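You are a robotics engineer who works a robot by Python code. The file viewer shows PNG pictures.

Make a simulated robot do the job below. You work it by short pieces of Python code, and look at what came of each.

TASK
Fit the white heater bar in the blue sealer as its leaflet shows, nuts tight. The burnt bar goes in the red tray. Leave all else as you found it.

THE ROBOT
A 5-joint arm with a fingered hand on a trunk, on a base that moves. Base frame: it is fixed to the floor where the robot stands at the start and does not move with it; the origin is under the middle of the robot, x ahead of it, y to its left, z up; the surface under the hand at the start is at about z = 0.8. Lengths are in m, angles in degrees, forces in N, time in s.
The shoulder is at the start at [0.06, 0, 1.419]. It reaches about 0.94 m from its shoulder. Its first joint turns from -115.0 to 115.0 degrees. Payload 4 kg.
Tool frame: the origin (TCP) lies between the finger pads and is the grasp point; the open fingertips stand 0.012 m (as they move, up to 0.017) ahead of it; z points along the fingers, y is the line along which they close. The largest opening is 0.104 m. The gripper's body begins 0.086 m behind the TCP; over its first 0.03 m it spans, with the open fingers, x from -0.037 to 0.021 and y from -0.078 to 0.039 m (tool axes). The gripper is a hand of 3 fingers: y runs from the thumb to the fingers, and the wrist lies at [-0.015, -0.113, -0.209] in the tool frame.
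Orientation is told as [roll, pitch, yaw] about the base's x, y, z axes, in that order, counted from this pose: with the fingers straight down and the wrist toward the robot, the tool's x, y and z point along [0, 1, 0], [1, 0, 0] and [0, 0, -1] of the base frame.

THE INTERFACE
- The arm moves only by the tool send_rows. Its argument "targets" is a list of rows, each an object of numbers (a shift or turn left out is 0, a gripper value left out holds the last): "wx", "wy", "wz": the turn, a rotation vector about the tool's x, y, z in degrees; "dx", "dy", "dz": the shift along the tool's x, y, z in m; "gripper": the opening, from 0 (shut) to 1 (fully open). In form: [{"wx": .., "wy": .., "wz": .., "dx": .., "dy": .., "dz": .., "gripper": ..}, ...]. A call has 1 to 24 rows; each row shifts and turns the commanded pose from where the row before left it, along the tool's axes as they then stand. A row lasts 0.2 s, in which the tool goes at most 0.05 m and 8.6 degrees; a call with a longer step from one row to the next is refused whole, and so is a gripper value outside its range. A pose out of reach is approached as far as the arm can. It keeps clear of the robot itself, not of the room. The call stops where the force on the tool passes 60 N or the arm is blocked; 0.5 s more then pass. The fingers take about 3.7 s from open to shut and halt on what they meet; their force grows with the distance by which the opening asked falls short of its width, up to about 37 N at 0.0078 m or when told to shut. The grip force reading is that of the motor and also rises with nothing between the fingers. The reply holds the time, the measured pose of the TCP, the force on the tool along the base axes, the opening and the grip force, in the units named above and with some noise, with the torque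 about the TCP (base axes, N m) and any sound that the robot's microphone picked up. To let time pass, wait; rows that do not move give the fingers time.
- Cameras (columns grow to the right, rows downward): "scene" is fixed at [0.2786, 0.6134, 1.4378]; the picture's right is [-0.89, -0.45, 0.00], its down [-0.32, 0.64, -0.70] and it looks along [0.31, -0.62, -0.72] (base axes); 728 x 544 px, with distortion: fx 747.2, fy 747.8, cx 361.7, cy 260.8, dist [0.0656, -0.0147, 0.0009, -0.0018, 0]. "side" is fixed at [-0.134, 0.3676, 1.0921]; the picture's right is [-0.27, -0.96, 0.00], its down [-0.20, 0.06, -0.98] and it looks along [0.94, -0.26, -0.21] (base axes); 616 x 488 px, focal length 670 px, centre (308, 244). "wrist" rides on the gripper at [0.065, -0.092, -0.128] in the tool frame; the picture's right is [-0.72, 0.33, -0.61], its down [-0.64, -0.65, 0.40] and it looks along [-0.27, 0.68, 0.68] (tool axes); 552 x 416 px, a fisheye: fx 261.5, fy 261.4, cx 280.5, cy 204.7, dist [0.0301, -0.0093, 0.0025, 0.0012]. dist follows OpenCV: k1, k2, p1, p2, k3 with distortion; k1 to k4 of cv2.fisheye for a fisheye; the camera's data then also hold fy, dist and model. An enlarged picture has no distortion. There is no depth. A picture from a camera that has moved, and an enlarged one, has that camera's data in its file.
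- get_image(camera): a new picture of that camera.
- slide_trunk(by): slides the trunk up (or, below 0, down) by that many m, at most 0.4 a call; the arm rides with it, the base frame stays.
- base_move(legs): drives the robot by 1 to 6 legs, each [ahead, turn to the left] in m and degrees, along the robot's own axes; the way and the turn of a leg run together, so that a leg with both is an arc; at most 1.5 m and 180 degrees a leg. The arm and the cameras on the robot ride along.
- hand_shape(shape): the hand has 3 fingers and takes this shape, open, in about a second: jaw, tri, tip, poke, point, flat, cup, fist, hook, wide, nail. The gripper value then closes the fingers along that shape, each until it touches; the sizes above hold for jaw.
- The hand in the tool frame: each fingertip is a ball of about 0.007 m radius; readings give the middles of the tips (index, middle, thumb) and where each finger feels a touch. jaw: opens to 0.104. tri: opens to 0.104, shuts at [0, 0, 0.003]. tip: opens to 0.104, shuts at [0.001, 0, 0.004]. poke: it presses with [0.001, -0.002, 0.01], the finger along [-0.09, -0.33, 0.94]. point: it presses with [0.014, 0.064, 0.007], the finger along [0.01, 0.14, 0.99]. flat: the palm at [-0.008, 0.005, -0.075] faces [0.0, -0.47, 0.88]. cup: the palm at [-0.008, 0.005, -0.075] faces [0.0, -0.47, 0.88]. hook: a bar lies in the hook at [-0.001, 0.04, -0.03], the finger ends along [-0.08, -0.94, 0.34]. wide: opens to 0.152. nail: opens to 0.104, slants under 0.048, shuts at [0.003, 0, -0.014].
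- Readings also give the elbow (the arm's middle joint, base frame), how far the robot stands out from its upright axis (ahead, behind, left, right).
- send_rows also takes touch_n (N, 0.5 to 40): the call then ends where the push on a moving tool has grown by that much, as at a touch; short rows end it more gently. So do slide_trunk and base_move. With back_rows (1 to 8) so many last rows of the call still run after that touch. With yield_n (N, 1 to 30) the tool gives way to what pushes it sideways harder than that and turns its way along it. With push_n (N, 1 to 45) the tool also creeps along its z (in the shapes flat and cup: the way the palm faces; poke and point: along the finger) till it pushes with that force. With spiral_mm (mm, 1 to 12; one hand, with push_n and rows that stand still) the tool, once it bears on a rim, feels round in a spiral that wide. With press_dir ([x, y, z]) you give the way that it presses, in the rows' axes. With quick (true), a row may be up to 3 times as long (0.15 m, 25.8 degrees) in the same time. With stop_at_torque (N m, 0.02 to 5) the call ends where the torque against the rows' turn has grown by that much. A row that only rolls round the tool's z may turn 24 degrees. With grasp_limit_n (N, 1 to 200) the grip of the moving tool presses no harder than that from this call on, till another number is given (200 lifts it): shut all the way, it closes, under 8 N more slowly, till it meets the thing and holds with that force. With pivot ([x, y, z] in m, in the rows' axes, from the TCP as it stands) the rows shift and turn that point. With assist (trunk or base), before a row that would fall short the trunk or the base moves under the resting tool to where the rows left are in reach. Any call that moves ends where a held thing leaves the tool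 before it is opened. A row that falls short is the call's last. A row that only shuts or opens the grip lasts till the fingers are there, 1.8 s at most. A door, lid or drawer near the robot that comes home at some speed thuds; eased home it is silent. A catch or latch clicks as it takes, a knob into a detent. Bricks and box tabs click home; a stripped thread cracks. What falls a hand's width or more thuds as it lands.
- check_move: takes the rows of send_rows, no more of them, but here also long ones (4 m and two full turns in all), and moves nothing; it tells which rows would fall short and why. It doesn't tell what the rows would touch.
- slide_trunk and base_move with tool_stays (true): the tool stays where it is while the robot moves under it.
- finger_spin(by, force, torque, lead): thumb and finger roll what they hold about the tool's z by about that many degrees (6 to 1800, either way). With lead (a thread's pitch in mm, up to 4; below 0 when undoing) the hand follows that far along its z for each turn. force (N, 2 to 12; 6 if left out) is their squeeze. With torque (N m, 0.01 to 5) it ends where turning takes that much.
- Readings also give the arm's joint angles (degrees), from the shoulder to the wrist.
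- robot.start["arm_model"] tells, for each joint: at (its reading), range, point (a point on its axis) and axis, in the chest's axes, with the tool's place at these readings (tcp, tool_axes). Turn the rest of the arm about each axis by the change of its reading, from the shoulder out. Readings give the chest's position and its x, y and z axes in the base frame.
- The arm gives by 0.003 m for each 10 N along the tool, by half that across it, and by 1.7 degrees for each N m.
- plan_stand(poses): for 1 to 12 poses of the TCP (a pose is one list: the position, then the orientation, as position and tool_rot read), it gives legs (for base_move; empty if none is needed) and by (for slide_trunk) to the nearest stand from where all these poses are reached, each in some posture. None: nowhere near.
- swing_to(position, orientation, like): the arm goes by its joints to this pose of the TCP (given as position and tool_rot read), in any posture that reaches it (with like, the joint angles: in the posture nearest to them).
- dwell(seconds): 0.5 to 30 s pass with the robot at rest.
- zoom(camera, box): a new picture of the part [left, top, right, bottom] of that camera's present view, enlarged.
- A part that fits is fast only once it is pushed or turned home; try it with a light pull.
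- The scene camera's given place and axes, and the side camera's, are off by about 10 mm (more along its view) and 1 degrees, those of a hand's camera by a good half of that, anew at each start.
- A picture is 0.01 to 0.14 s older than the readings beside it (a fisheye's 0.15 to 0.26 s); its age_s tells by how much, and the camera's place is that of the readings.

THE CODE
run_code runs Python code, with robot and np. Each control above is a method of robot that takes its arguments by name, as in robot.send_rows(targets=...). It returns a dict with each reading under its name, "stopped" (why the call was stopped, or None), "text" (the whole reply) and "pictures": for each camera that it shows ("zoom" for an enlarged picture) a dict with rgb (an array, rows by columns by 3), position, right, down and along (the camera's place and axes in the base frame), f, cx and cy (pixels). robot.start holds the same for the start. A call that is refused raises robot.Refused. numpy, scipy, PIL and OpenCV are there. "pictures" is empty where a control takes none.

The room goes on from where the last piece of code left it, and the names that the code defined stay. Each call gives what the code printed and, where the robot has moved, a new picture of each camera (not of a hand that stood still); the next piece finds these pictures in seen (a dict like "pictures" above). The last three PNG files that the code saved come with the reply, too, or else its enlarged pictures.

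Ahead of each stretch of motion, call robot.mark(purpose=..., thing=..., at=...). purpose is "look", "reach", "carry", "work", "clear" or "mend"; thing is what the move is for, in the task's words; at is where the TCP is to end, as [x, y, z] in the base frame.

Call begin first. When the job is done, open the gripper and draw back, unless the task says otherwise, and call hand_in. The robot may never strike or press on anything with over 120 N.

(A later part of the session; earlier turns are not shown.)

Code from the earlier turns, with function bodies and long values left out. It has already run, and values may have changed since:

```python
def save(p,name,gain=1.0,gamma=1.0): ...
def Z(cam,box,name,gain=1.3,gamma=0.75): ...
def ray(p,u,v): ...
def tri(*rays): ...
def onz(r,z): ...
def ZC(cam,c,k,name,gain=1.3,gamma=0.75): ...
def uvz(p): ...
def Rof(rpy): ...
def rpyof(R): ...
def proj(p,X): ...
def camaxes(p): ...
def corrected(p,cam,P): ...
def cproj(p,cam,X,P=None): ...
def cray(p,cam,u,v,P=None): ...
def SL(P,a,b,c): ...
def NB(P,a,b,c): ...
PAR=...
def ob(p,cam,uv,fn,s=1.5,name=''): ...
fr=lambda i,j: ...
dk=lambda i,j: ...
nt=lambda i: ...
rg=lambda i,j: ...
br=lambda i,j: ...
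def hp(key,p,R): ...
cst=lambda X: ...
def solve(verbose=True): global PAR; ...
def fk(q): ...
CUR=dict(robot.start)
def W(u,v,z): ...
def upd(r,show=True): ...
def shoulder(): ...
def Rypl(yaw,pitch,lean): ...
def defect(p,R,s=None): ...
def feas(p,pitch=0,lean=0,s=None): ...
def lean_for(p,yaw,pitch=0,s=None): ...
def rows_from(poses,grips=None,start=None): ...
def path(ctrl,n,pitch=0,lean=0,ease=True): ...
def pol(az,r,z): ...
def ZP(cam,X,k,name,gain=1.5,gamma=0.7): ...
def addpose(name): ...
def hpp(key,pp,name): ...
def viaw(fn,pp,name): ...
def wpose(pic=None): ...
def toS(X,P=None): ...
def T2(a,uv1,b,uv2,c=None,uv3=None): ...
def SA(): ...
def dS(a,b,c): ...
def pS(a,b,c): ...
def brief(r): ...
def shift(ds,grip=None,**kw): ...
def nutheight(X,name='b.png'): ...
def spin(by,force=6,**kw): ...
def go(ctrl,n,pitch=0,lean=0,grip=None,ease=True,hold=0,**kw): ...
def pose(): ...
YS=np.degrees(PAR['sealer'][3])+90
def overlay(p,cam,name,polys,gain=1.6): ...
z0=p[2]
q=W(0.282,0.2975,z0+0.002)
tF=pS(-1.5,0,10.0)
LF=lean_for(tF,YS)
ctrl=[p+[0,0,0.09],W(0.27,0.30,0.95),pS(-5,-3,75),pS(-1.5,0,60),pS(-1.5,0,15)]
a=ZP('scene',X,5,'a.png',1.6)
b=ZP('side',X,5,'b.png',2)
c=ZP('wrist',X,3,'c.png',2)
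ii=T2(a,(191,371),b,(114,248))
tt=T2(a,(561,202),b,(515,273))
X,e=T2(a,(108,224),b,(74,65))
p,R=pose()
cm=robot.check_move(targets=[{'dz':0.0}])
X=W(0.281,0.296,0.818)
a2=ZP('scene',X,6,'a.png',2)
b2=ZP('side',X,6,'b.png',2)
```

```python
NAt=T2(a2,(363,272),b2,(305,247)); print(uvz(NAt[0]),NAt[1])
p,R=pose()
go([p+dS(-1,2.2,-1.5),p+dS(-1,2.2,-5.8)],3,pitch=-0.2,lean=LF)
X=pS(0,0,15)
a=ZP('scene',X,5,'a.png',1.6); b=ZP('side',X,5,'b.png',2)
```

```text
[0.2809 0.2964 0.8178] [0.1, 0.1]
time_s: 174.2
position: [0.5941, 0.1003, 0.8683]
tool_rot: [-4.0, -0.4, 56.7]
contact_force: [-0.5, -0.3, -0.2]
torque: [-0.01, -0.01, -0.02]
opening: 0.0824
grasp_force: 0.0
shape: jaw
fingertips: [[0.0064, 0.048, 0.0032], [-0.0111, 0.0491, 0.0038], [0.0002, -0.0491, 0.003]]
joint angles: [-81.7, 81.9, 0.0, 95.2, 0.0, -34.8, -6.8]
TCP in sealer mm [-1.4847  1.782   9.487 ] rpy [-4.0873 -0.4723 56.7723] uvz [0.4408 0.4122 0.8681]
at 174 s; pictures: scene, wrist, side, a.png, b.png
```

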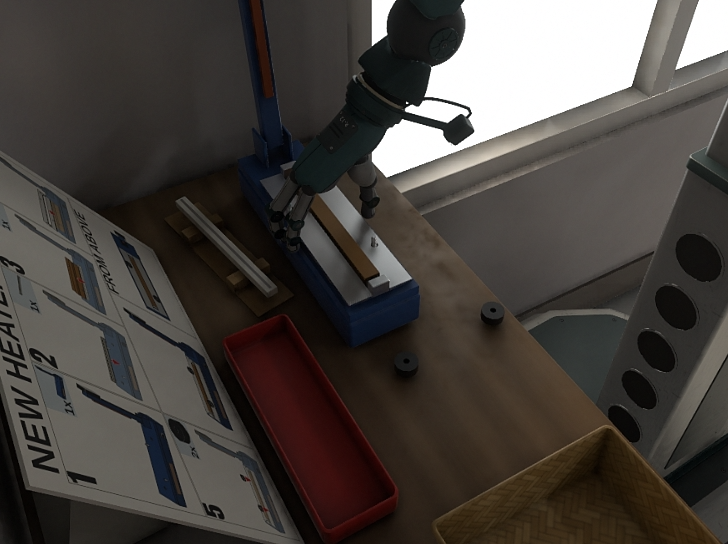

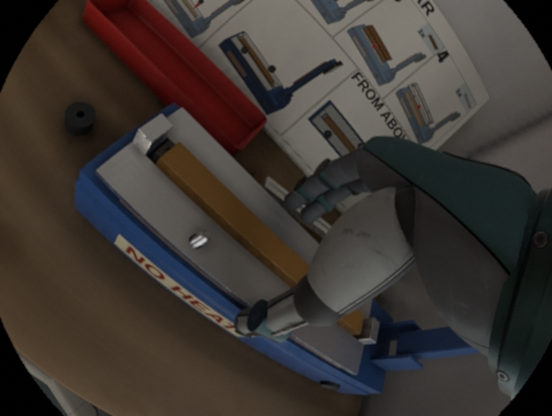

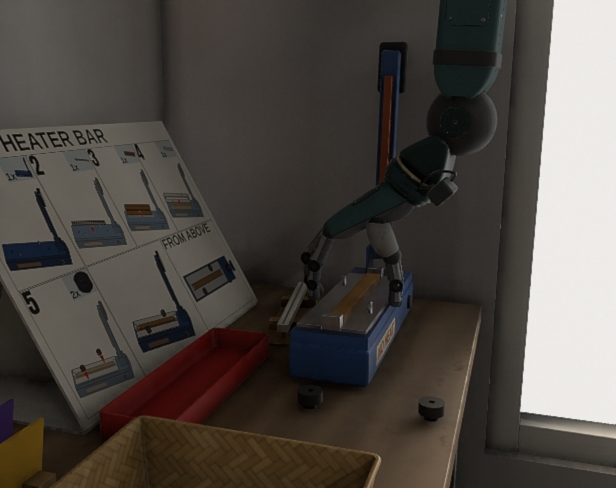

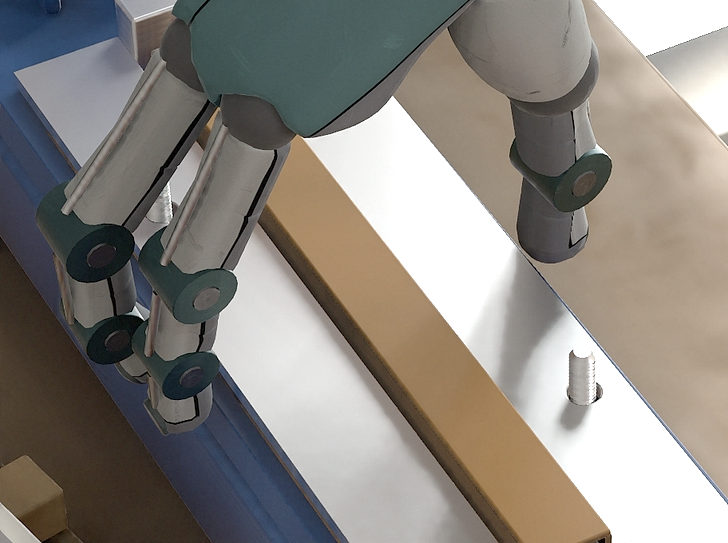

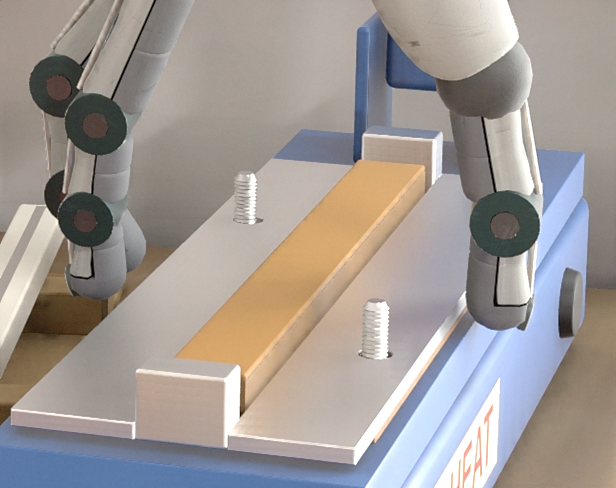

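```python
print(toS(T2(a,(183,401),b,(99,271))[0]),toS(T2(a,(550,229),b,(499,299))[0]))
brief(robot.send_rows(targets=[{'dy':-0.0008,'gripper':0.0},{'gripper':0.0},{},{},{}],grasp_limit_n=16))
GF=(pose(),dict(CUR))
b0=ZP('side',X,5,'c.png',2)
robot.mark(purpose='carry',thing='metal frame',at=W(0.385,0.2965,0.817).tolist())
shift([dS(0,0,2),dS(0,0,2),dS(0,0,2),[0,0,0],[0,0,0],[0,0,0]])
a=ZP('scene',X,3.5,'a.png',1.3); b=ZP('side',X,5,'b.png',2)
```

```text
[-8.9192 49.928   6.1163] [ -0.5507 -47.584    6.351 ]
time_s: 176.3
position: [0.5933, 0.0998, 0.8733]
tool_rot: [-4.1, -0.7, 56.8]
contact_force: [-0.8, -1.8, 13.6]
mean force: [-1.17, -1.4, 9.95]
torque: [0.07, -0.04, -0.04]
opening: 0.0593
grasp_force: 10.9
shape: jaw
fingertips: [[0.0064, 0.0364, 0.0045], [-0.0109, 0.039, 0.0046], [-0.0011, -0.0348, 0.0033]]
touch: [[0.0061, 0.0371, 0.0098], [-0.0132, 0.0377, 0.0116], [-0.0028, -0.0357, 0.0097]]
joint angles: [-81.8, 81.2, 0.0, 96.1, 0.0, -35.1, -6.7]
TCP in sealer mm [-1.9445 -0.0142 14.3935] rpy [-4.1467 -0.6933 56.8279] uvz [0.4404 0.4104 0.873 ]
time_s: 177.7
position: [0.5924, 0.0977, 0.8738]
tool_rot: [-4.1, -0.5, 56.8]
contact_force: [0.0, -2.7, 2.5]
mean force: [-1.2, -2.17, 2.19]
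torque: [0.04, -0.04, -0.06]
opening: 0.055
grasp_force: 15.7
shape: jaw
fingertips: [[0.006, 0.0375, 0.0041], [-0.0116, 0.0355, 0.0035], [-0.0009, -0.0327, 0.0023]]
touch: [[0.0092, 0.039, 0.0113], [-0.007, 0.035, 0.0108], [-0.0045, -0.0348, 0.0108]]
joint angles: [-81.8, 80.9, 0.0, 96.7, 0.0, -35.3, -6.7]
TCP in sealer mm [-1.9904 -2.3417 15.7892] rpy [-4.1072 -0.5169 56.8056] uvz [0.4403 0.408  0.8744]
at 178 s; pictures: scene, wrist, side, c.png, a.png, b.png
```

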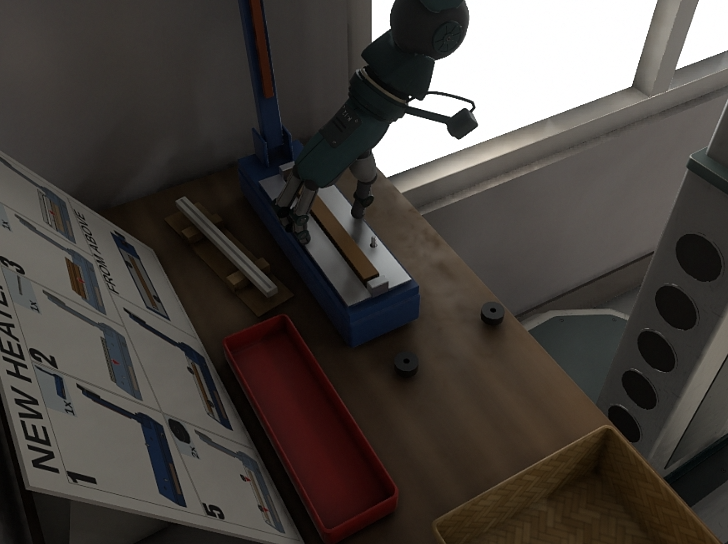

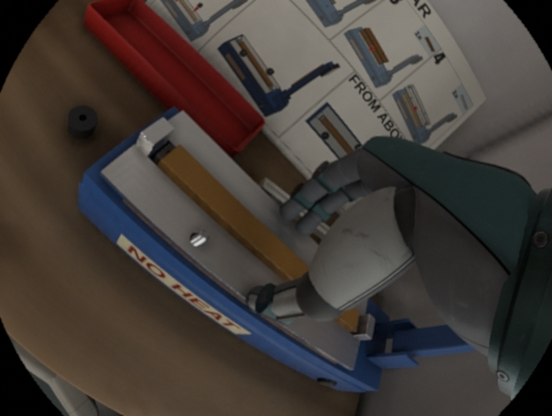

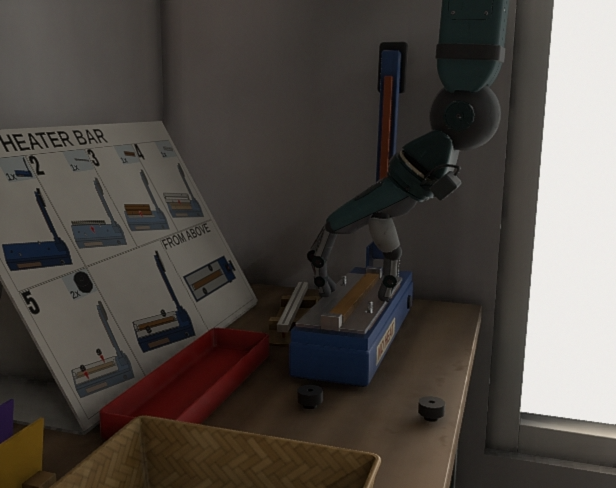

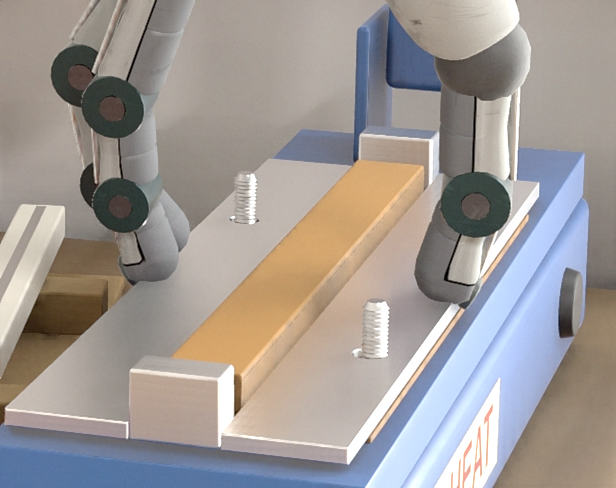

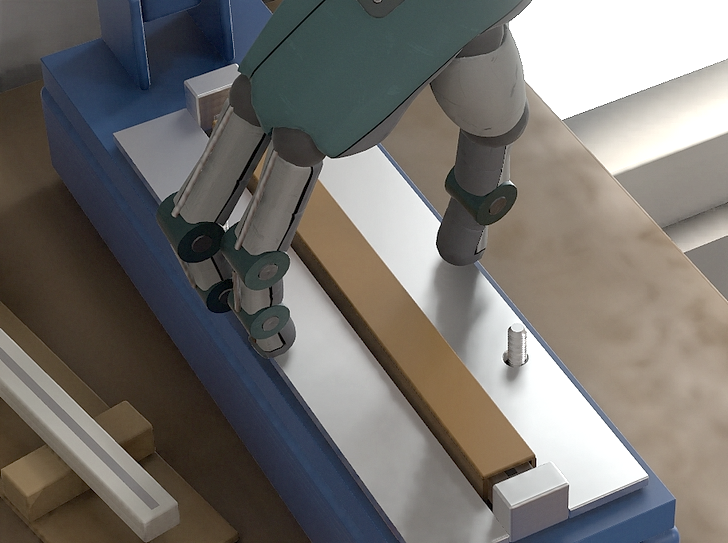

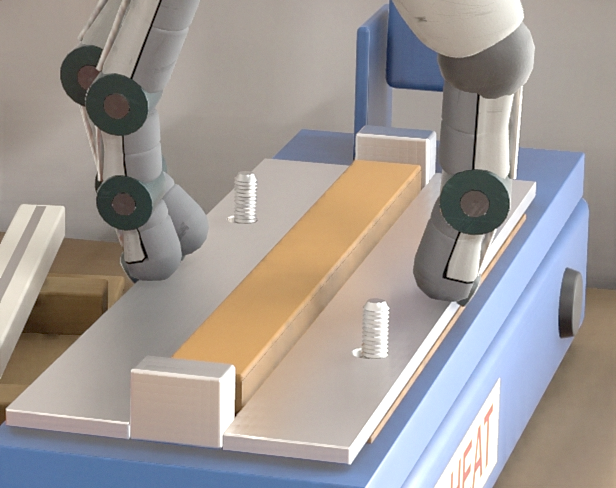

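```python
shift([dS(0,-0.4,1.5),dS(0,0,1.5),dS(0,0,2),[0,0,0],[0,0,0],[0,0,0]])
a=ZP('scene',X,3.5,'a.png',1.3); b=ZP('side',X,6,'b.png',2); c=ZP('wrist',X,3,'c.png',2)
```

```text
time_s: 179.0
position: [0.592, 0.0965, 0.8771]
tool_rot: [-4.1, -0.1, 56.7]
contact_force: [-2.0, -3.4, -2.9]
mean force: [-1.87, -2.76, -2.15]
torque: [-0.04, 0.06, -0.02]
opening: 0.0549
grasp_force: 16.4
shape: jaw
fingertips: [[0.006, 0.0375, 0.0041], [-0.0116, 0.0355, 0.0035], [-0.0001, -0.0325, 0.0025]]
touch: [[0.0092, 0.0395, 0.0124], -, [-0.0055, -0.0359, 0.0113]]
joint angles: [-81.7, 80.2, 0.0, 97.1, 0.0, -34.7, -6.7]
TCP in sealer mm [-1.5488 -1.9526 19.56  ] rpy [-4.0777 -0.1428 56.7076] uvz [0.4408 0.4084 0.8782]
at 179 s; pictures: scene, wrist, side, a.png, b.png, c.png
```

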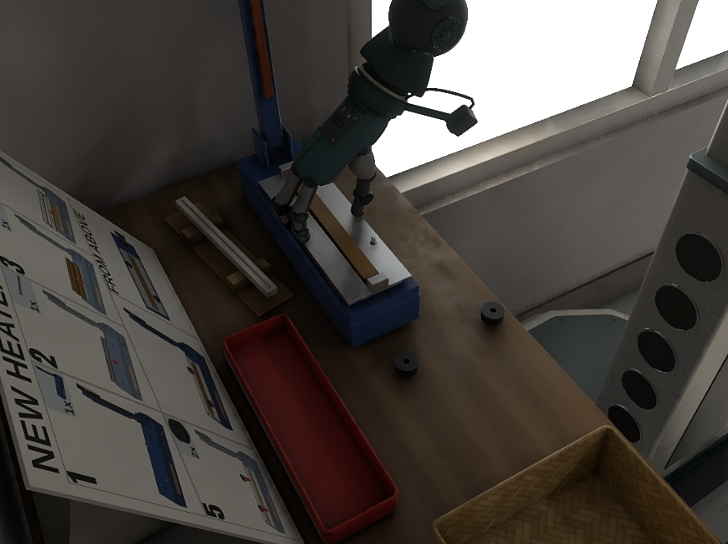

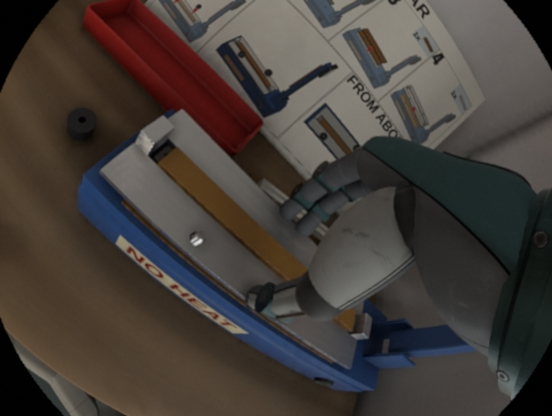

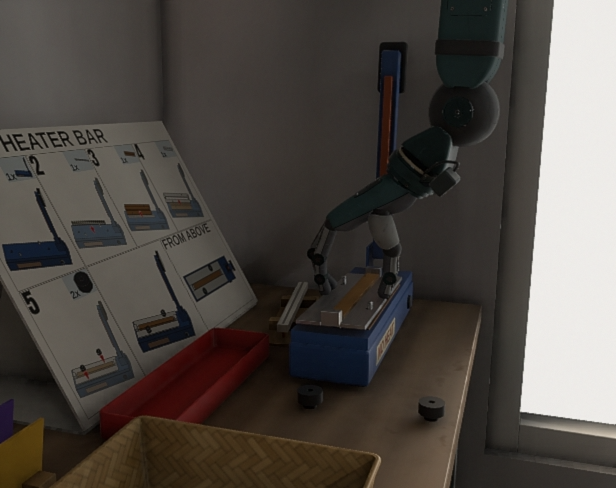

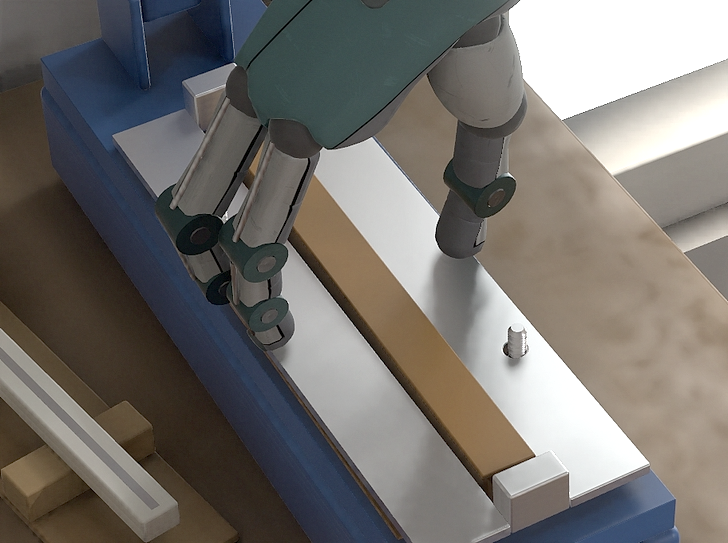

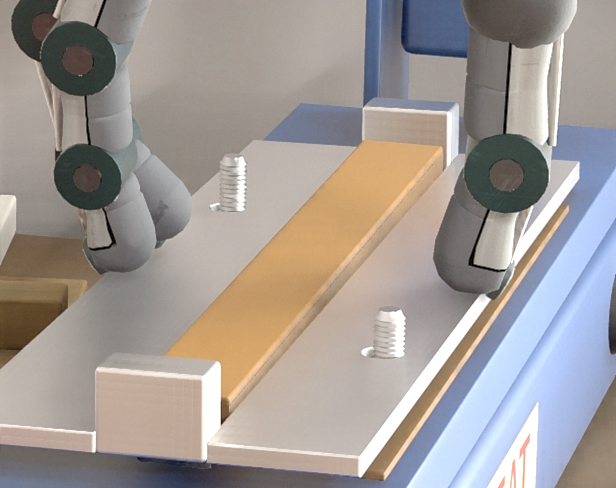

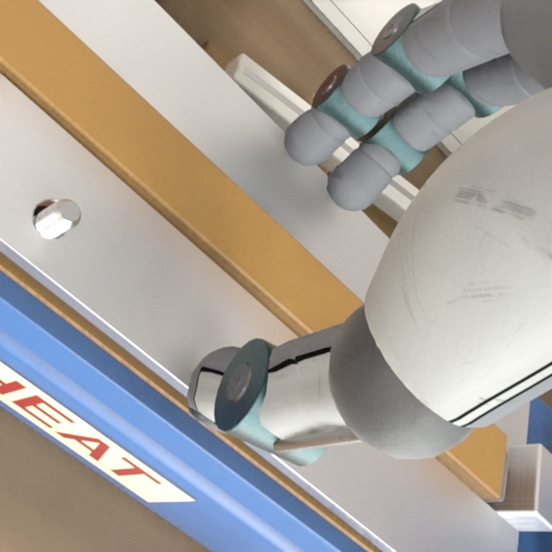

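```python
robot.mark(purpose='mend',thing='metal frame',at=pS(-1.5,0.5,9.2).tolist())
p,R=pose()
def row(d,R,**k):
    e=R.T@np.array(d,float); return dict(dx=float(e[0]),dy=float(e[1]),dz=float(e[2]),**k)
brief(robot.send_rows(targets=[row(dS(0,0,-2.5),R),row(dS(0,0,-2.5),R),{'gripper':0.80},row(dS(0,0,-3),R),row(dS(0,0,-3),R)],grasp_limit_n=6))
a=ZP('scene',X,5,'a.png',1.6); b=ZP('side',X,5,'b.png',2)
```

```text
time_s: 180.8
position: [0.5933, 0.0994, 0.8671]
tool_rot: [-4.1, -0.2, 56.8]
contact_force: [0.8, -0.3, -0.4]
torque: [-0.03, -0.04, 0.01]
opening: 0.0824
grasp_force: 0.0
shape: jaw
fingertips: [[0.0055, 0.0481, 0.0042], [-0.0114, 0.0471, 0.0035], [0.0002, -0.0501, 0.0033]]
joint angles: [-81.8, 82.0, 0.0, 95.4, 0.0, -34.8, -6.7]
TCP in sealer mm [-2.7142 -0.6004  8.8541] rpy [-4.0916 -0.2577 56.8328] uvz [0.4396 0.4098 0.8675]
at 181 s; pictures: scene, wrist, side, a.png, b.png
```

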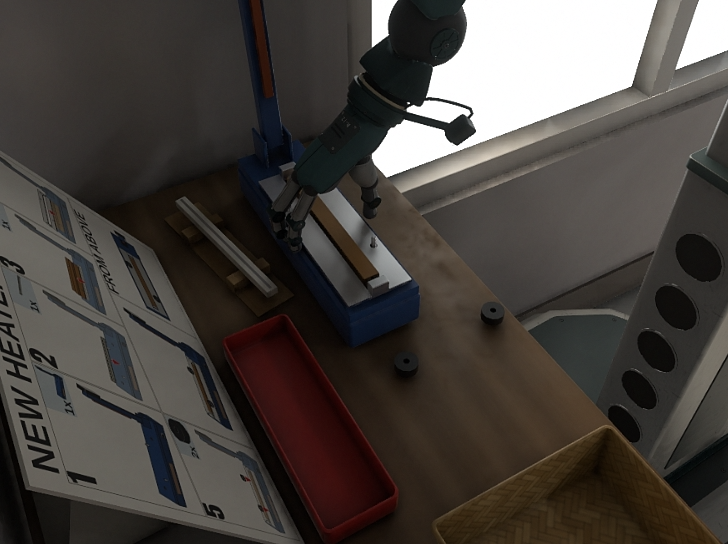

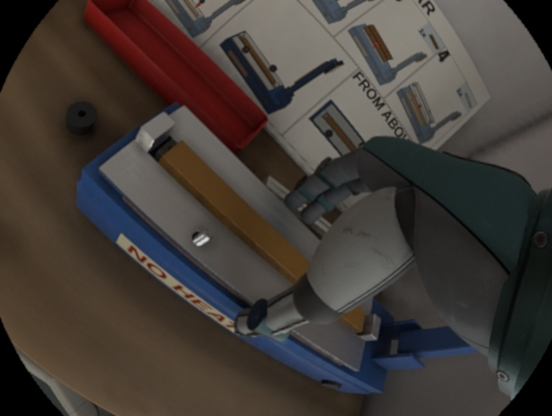

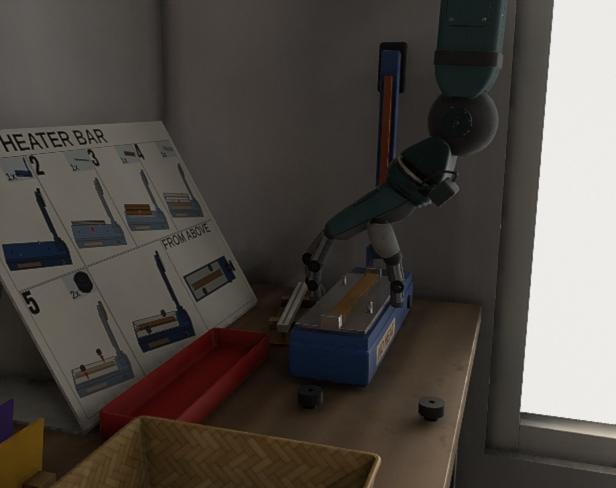

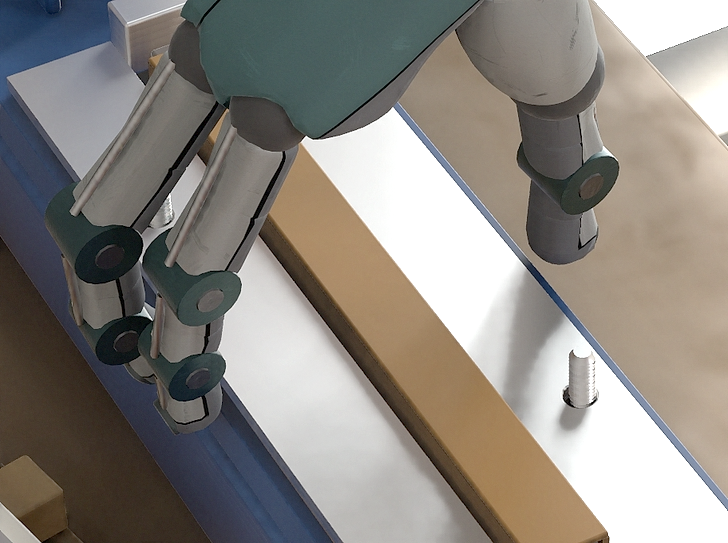

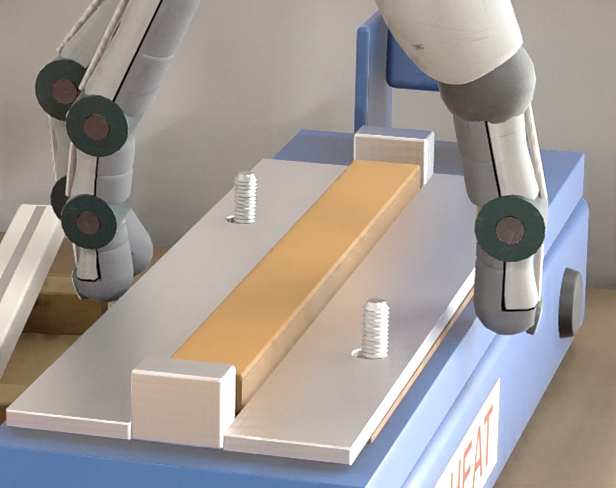

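```python
print(toS(T2(a,(191,399),b,(105,274))[0]),toS(T2(a,(559,231),b,(506,303))[0]))
brief(robot.send_rows(targets=[row(dS(0,-0.8,0.2),R),{'gripper':0.0}],grasp_limit_n=6))
a=ZP('scene',X,5,'a.png',1.6); b=ZP('side',X,6,'b.png',2); c=ZP('wrist',X,3,'c.png',2)
```

```text
[-9.0587 48.1706  5.7073] [ -1.5707 -49.4199   5.7863]
time_s: 182.2
position: [0.5925, 0.0987, 0.8683]
tool_rot: [-4.1, -0.2, 56.8]
contact_force: [0.6, 3.2, 1.6]
torque: [0.03, -0.04, -0.03]
opening: 0.0701
grasp_force: 5.8
shape: jaw
fingertips: [[0.0063, 0.0423, 0.0046], [-0.0117, 0.042, 0.0037], [-0.0003, -0.0438, 0.0027]]
touch: [[0.0052, 0.0381, 0.0049], [-0.0098, 0.038, 0.0066], [-0.0003, -0.0388, 0.0052]]
joint angles: [-81.7, 81.7, 0.0, 95.7, 0.0, -35.0, -6.7]
TCP in sealer mm [-2.3447 -1.1105 10.0892] rpy [-4.1131 -0.3184 56.7618] uvz [0.44   0.4093 0.8687]
at 182 s; pictures: scene, wrist, side, a.png, b.png, c.png
```

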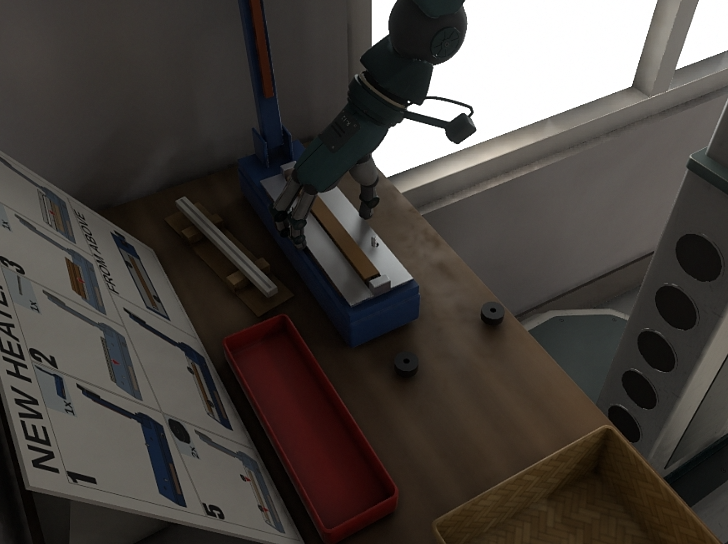

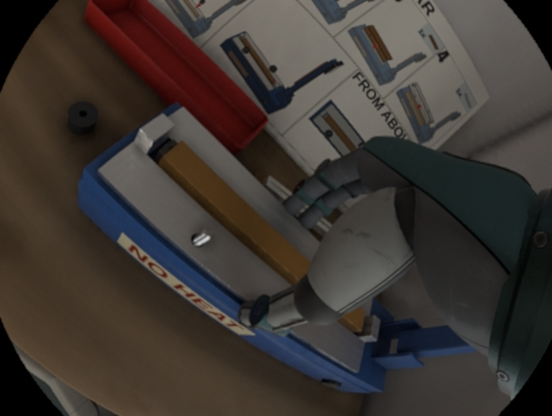

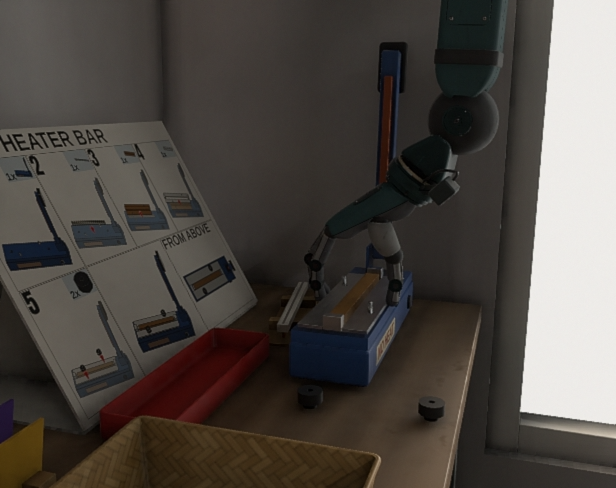

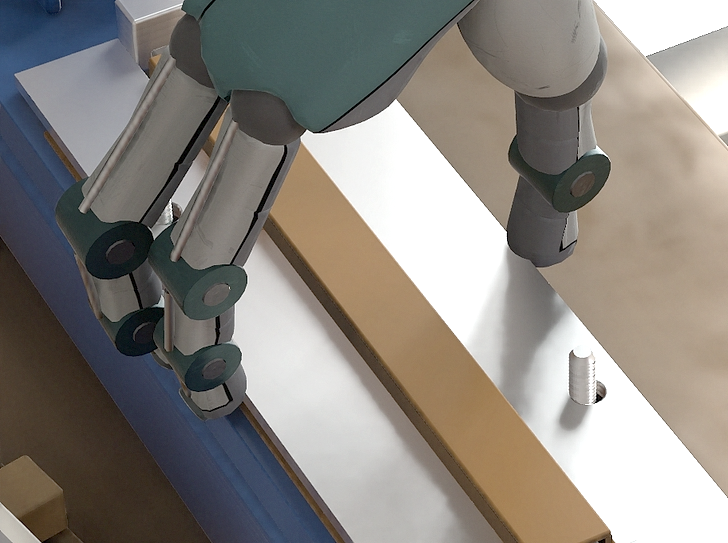

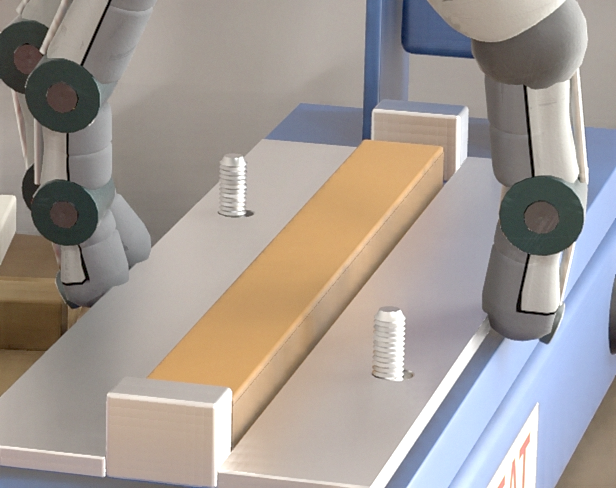

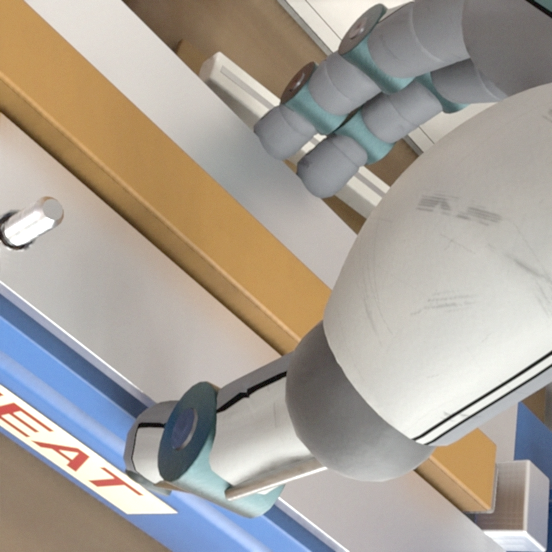

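```python
robot.mark(purpose='carry',thing='metal frame',at=W(0.385,0.2965,0.817).tolist())
shift([dS(0,0.8,2),dS(0,0.3,2),dS(0,0,2),[0,0,0],[0,0,0],[0,0,0]])
a=ZP('scene',X,3.5,'a.png',1.3); b=ZP('side',X,6,'b.png',2); c=ZP('wrist',X,3,'c.png',2)
```

```text
time_s: 183.5
position: [0.5922, 0.1, 0.8732]
tool_rot: [-4.1, -0.4, 56.8]
contact_force: [-0.2, 1.7, 3.7]
mean force: [0.14, 0.42, 3.24]
torque: [0.07, -0.08, -0.02]
opening: 0.0564
grasp_force: 6.3
shape: jaw
fingertips: [[0.006, 0.0348, 0.0035], [-0.0107, 0.0352, 0.0042], [-0.0001, -0.0363, 0.0032]]
touch: [[0.0096, 0.0365, 0.0108], [-0.0063, 0.0332, 0.0107], [-0.0043, -0.0385, 0.0113]]
joint angles: [-81.7, 80.9, 0.0, 96.5, 0.0, -34.9, -6.7]
TCP in sealer mm [-2.1477 -0.573  14.9127] rpy [-4.0818 -0.3731 56.7529] uvz [0.4402 0.4098 0.8735]
at 184 s; pictures: scene, wrist, side, a.png, b.png, c.png
```

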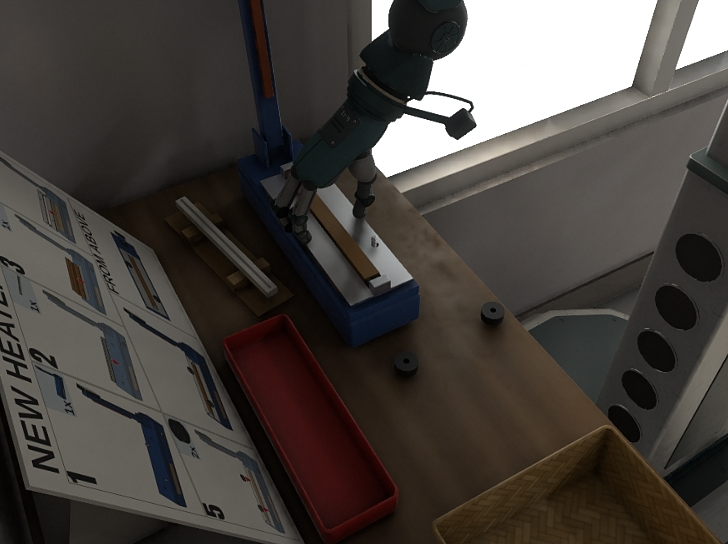

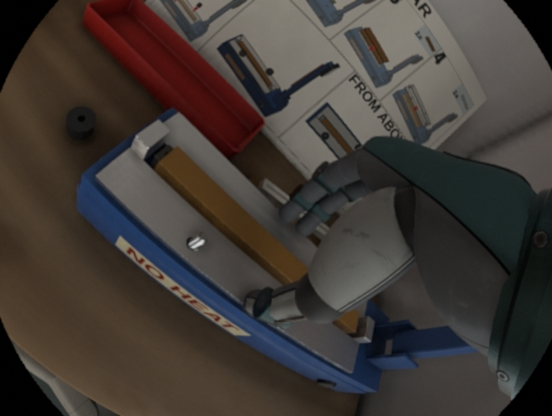

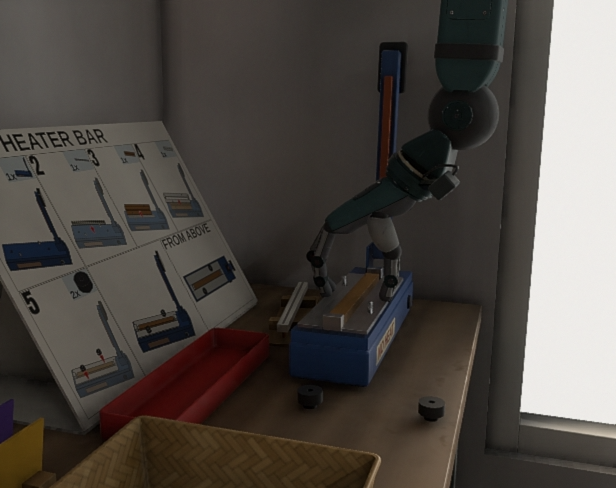

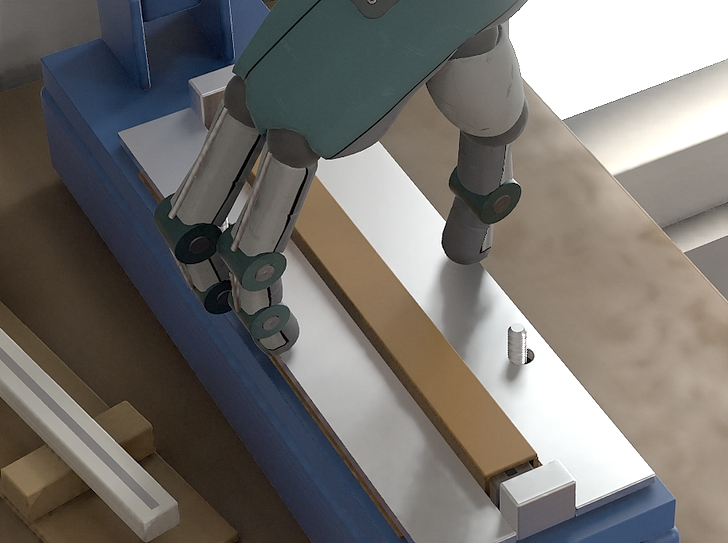

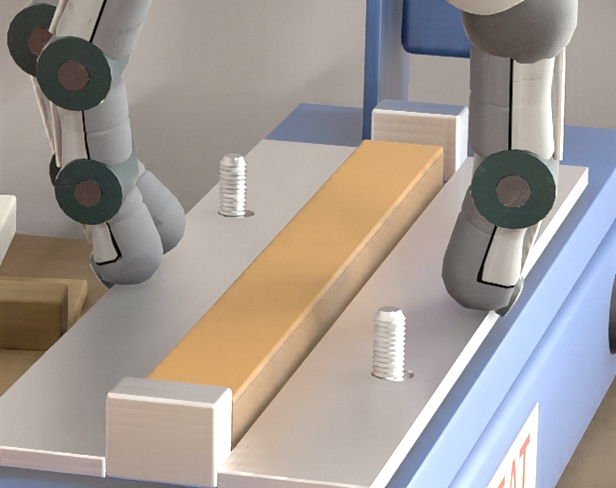

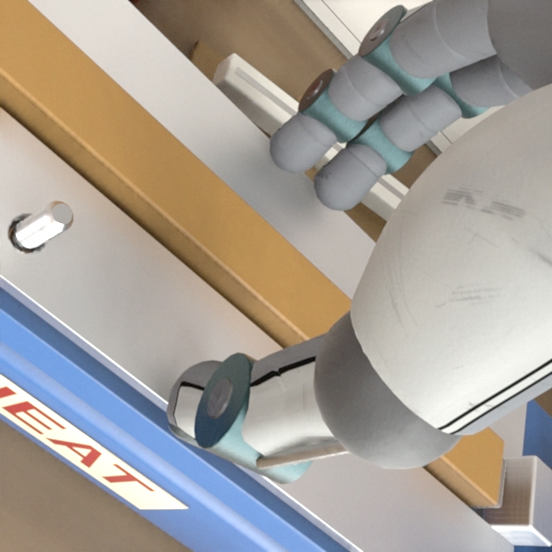

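```python
robot.mark(purpose='mend',thing='metal frame',at=pS(6,-1,14.8).tolist())
p,R=pose()
brief(robot.send_rows(targets=[row(dS(1,0,2.5),R,gripper=0.59),row(dS(6,-0.6,0),R,wy=-0.55),row(dS(1,0,-2.7),R),{'gripper':0.0}],grasp_limit_n=7))
a=ZP('scene',X,3.5,'a.png',1.3); b=ZP('side',X,6,'b.png',2); c=ZP('wrist',X,3,'c.png',2)
```

```text
time_s: 186.5
position: [0.6005, 0.0941, 0.874]
tool_rot: [-4.7, -0.2, 56.7]
contact_force: [-0.2, 0.3, 3.4]
torque: [-0.08, 0.06, -0.01]
opening: 0.0431
grasp_force: 5.0
shape: jaw
fingertips: [[0.0065, 0.0365, 0.0037], [-0.0101, 0.016, 0.004], [-0.0007, -0.0353, 0.003]]
touch: [[0.0106, 0.036, 0.0117], [-0.0098, 0.0106, 0.0069], [-0.0021, -0.0391, 0.0112]]
joint angles: [-80.9, 80.7, 0.0, 96.4, 0.0, -34.5, -7.7]
TCP in sealer mm [ 6.1285 -0.6041 15.9869] rpy [-4.6853 -0.1839 56.7257] uvz [0.4484 0.4098 0.8746]
at 187 s; pictures: scene, wrist, side, a.png, b.png, c.png
```

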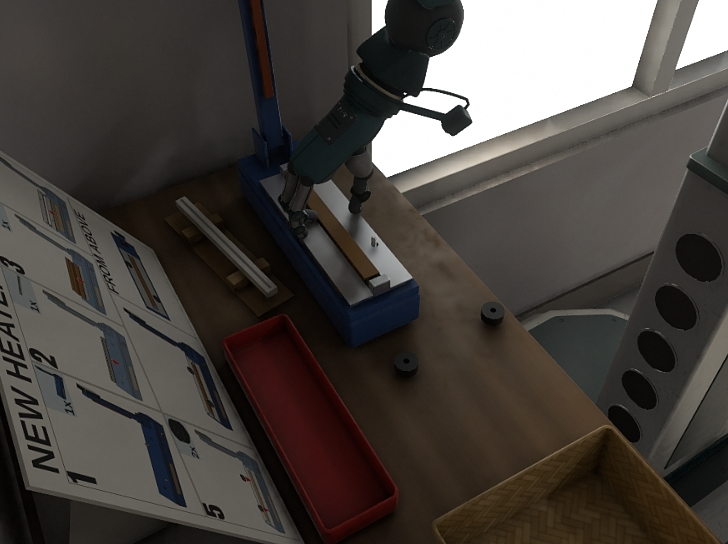

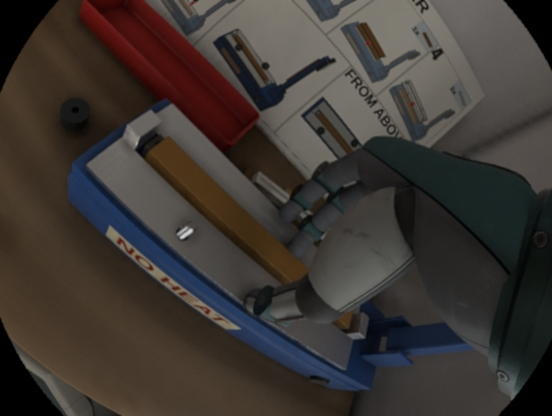

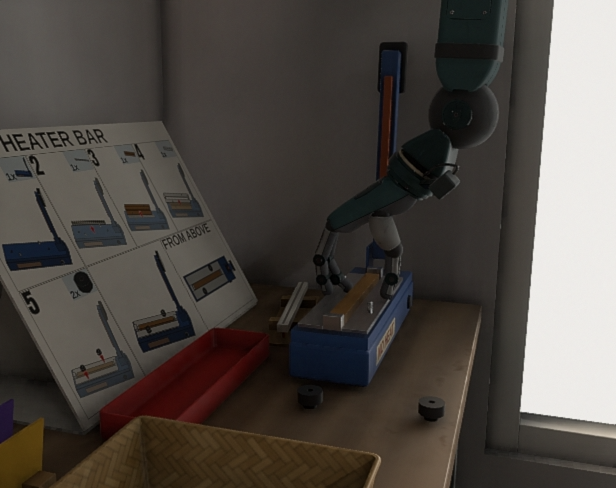

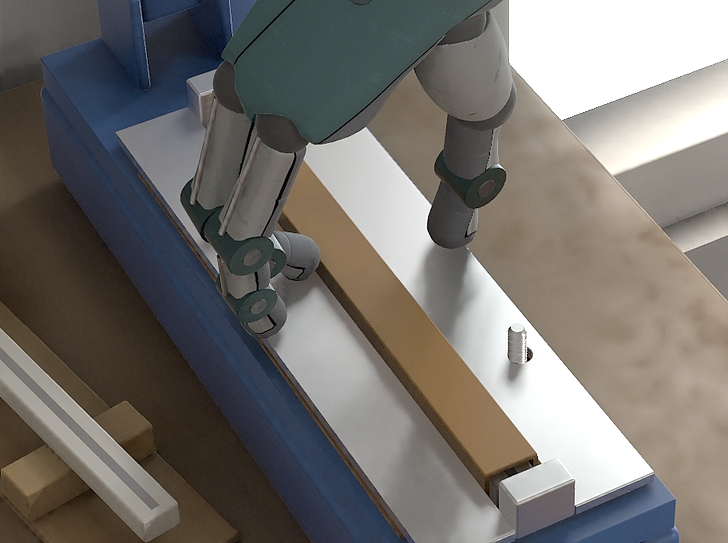

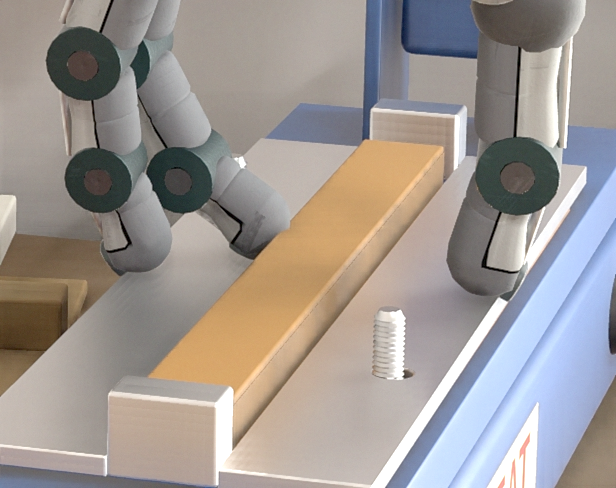

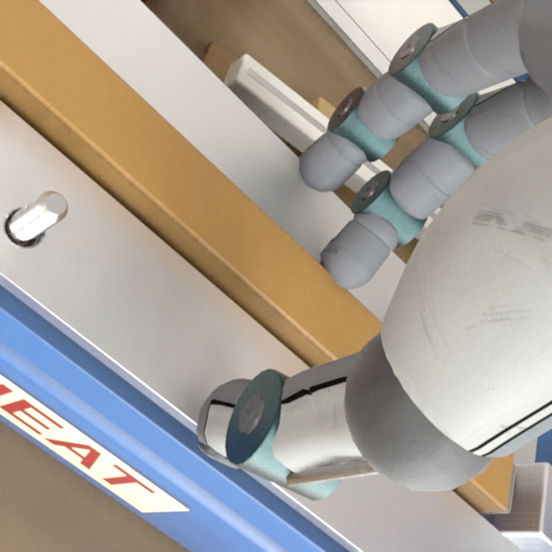

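```python
robot.mark(purpose='carry',thing='metal frame',at=W(0.392,0.2965,0.822).tolist())
shift([dS(0,0,1.5),dS(0,0,2.5),dS(0,0,3),[0,0,0],[0,0,0],[0,0,0]],grasp_limit_n=13)
a=ZP('scene',X,3.5,'a.png',1.3); b=ZP('side',X,6,'b.png',2); c=ZP('wrist',X,3,'c.png',2)
```

```text
time_s: 187.5
position: [0.6005, 0.0939, 0.881]
tool_rot: [-4.7, -0.2, 56.7]
contact_force: [-0.3, 1.6, 0.6]
torque: [0.03, -0.01, 0.01]
opening: 0.0266
grasp_force: 0.1
shape: jaw
fingertips: [[0.0063, 0.0254, 0.0042], [-0.0109, 0.0089, 0.0039], [-0.0002, -0.0247, 0.0033]]
touch: [-, [-0.0073, 0.0063, 0.0114], -]
joint angles: [-80.9, 79.6, 0.0, 97.6, 0.0, -34.6, -7.7]
stopped in row 4: the held thing left the tool; the commanded pose is now the measured one
TCP in sealer mm [ 6.1862 -1.0487 22.9317] rpy [-4.7006 -0.2158 56.7324] uvz [0.4485 0.4093 0.8815]
at 188 s; pictures: scene, wrist, side, a.png, b.png, c.png
```

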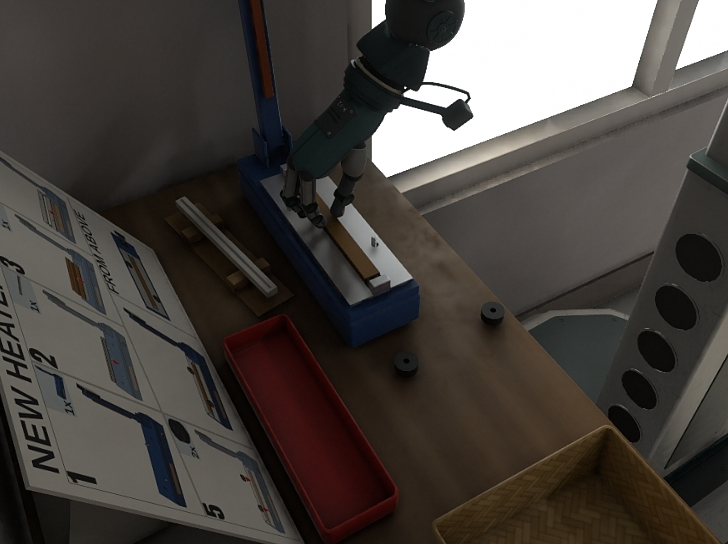

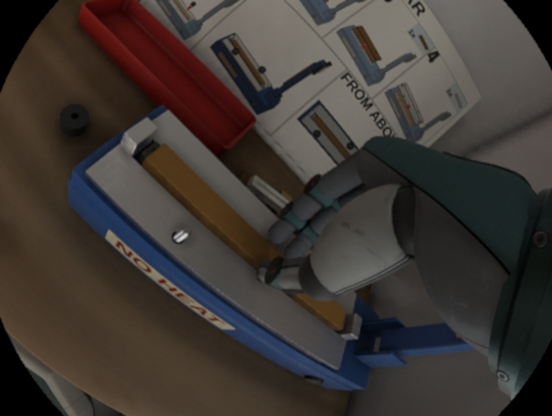

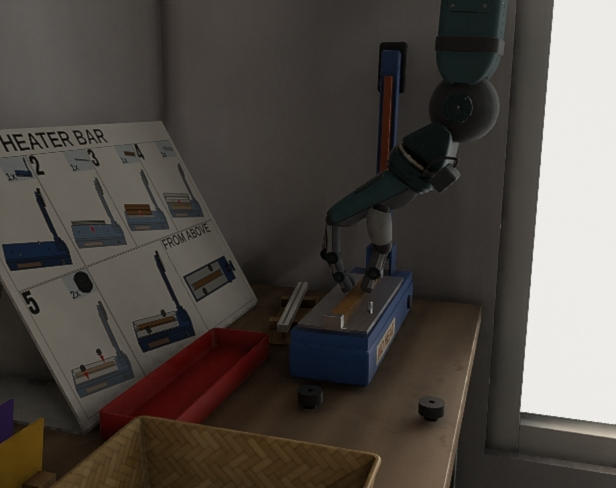

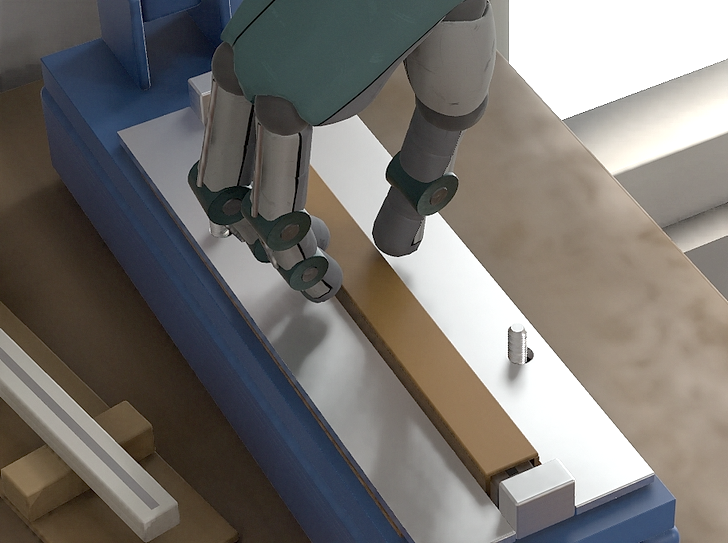

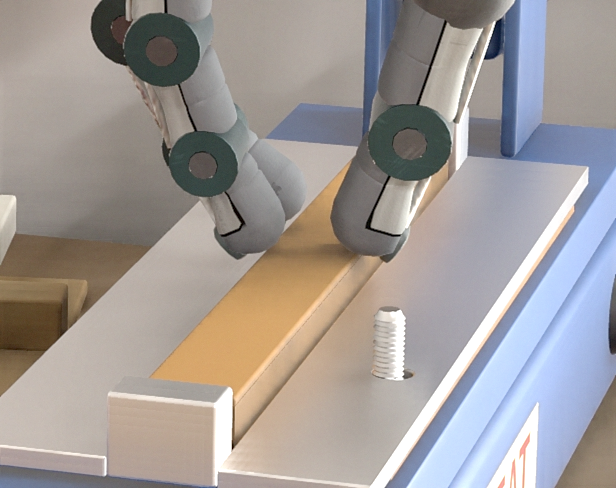

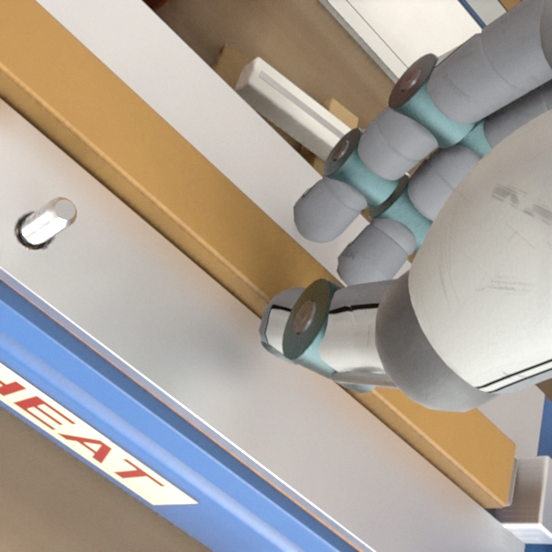

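```python
robot.mark(purpose='mend',thing='metal frame',at=pS(-2,-0.5,8).tolist())
p,R=pose()
t=pS(-2,-0.6,9.3); l=lean_for(t,YS-0.5,-1.0); R2=feas(t,-1.0,l); print(l)
q=pS(-2,-0.6,20)
rows=[{'gripper':0.765}]+rows_from([(q,R2),(pS(-2,-0.6,14),R2),(t,R2)])
brief(robot.send_rows(targets=rows,grasp_limit_n=7))
a=ZP('scene',X,5,'a.png',1.6); b=ZP('side',X,5,'b.png',2)
```

```text
-3.7137327405650615
time_s: 190.1
position: [0.5938, 0.1003, 0.8682]
tool_rot: [-3.7, -1.2, 56.2]
contact_force: [0.2, -0.1, 0.1]
torque: [0.0, -0.03, -0.01]
opening: 0.0795
grasp_force: 0.1
shape: jaw
fingertips: [[0.0062, 0.0466, 0.004], [-0.0109, 0.047, 0.004], [0.0001, -0.0479, 0.0033]]
touch: [-, -, [0.0011, -0.0419, 0.0068]]
joint angles: [-81.7, 82.1, 0.0, 95.6, 0.0, -36.1, -6.1]
TCP in sealer mm [-1.9456  0.7756  9.2522] rpy [-3.7744 -1.2207 56.2248] uvz [0.4404 0.4112 0.8679]
at 190 s; pictures: scene, wrist, side, a.png, b.png
```

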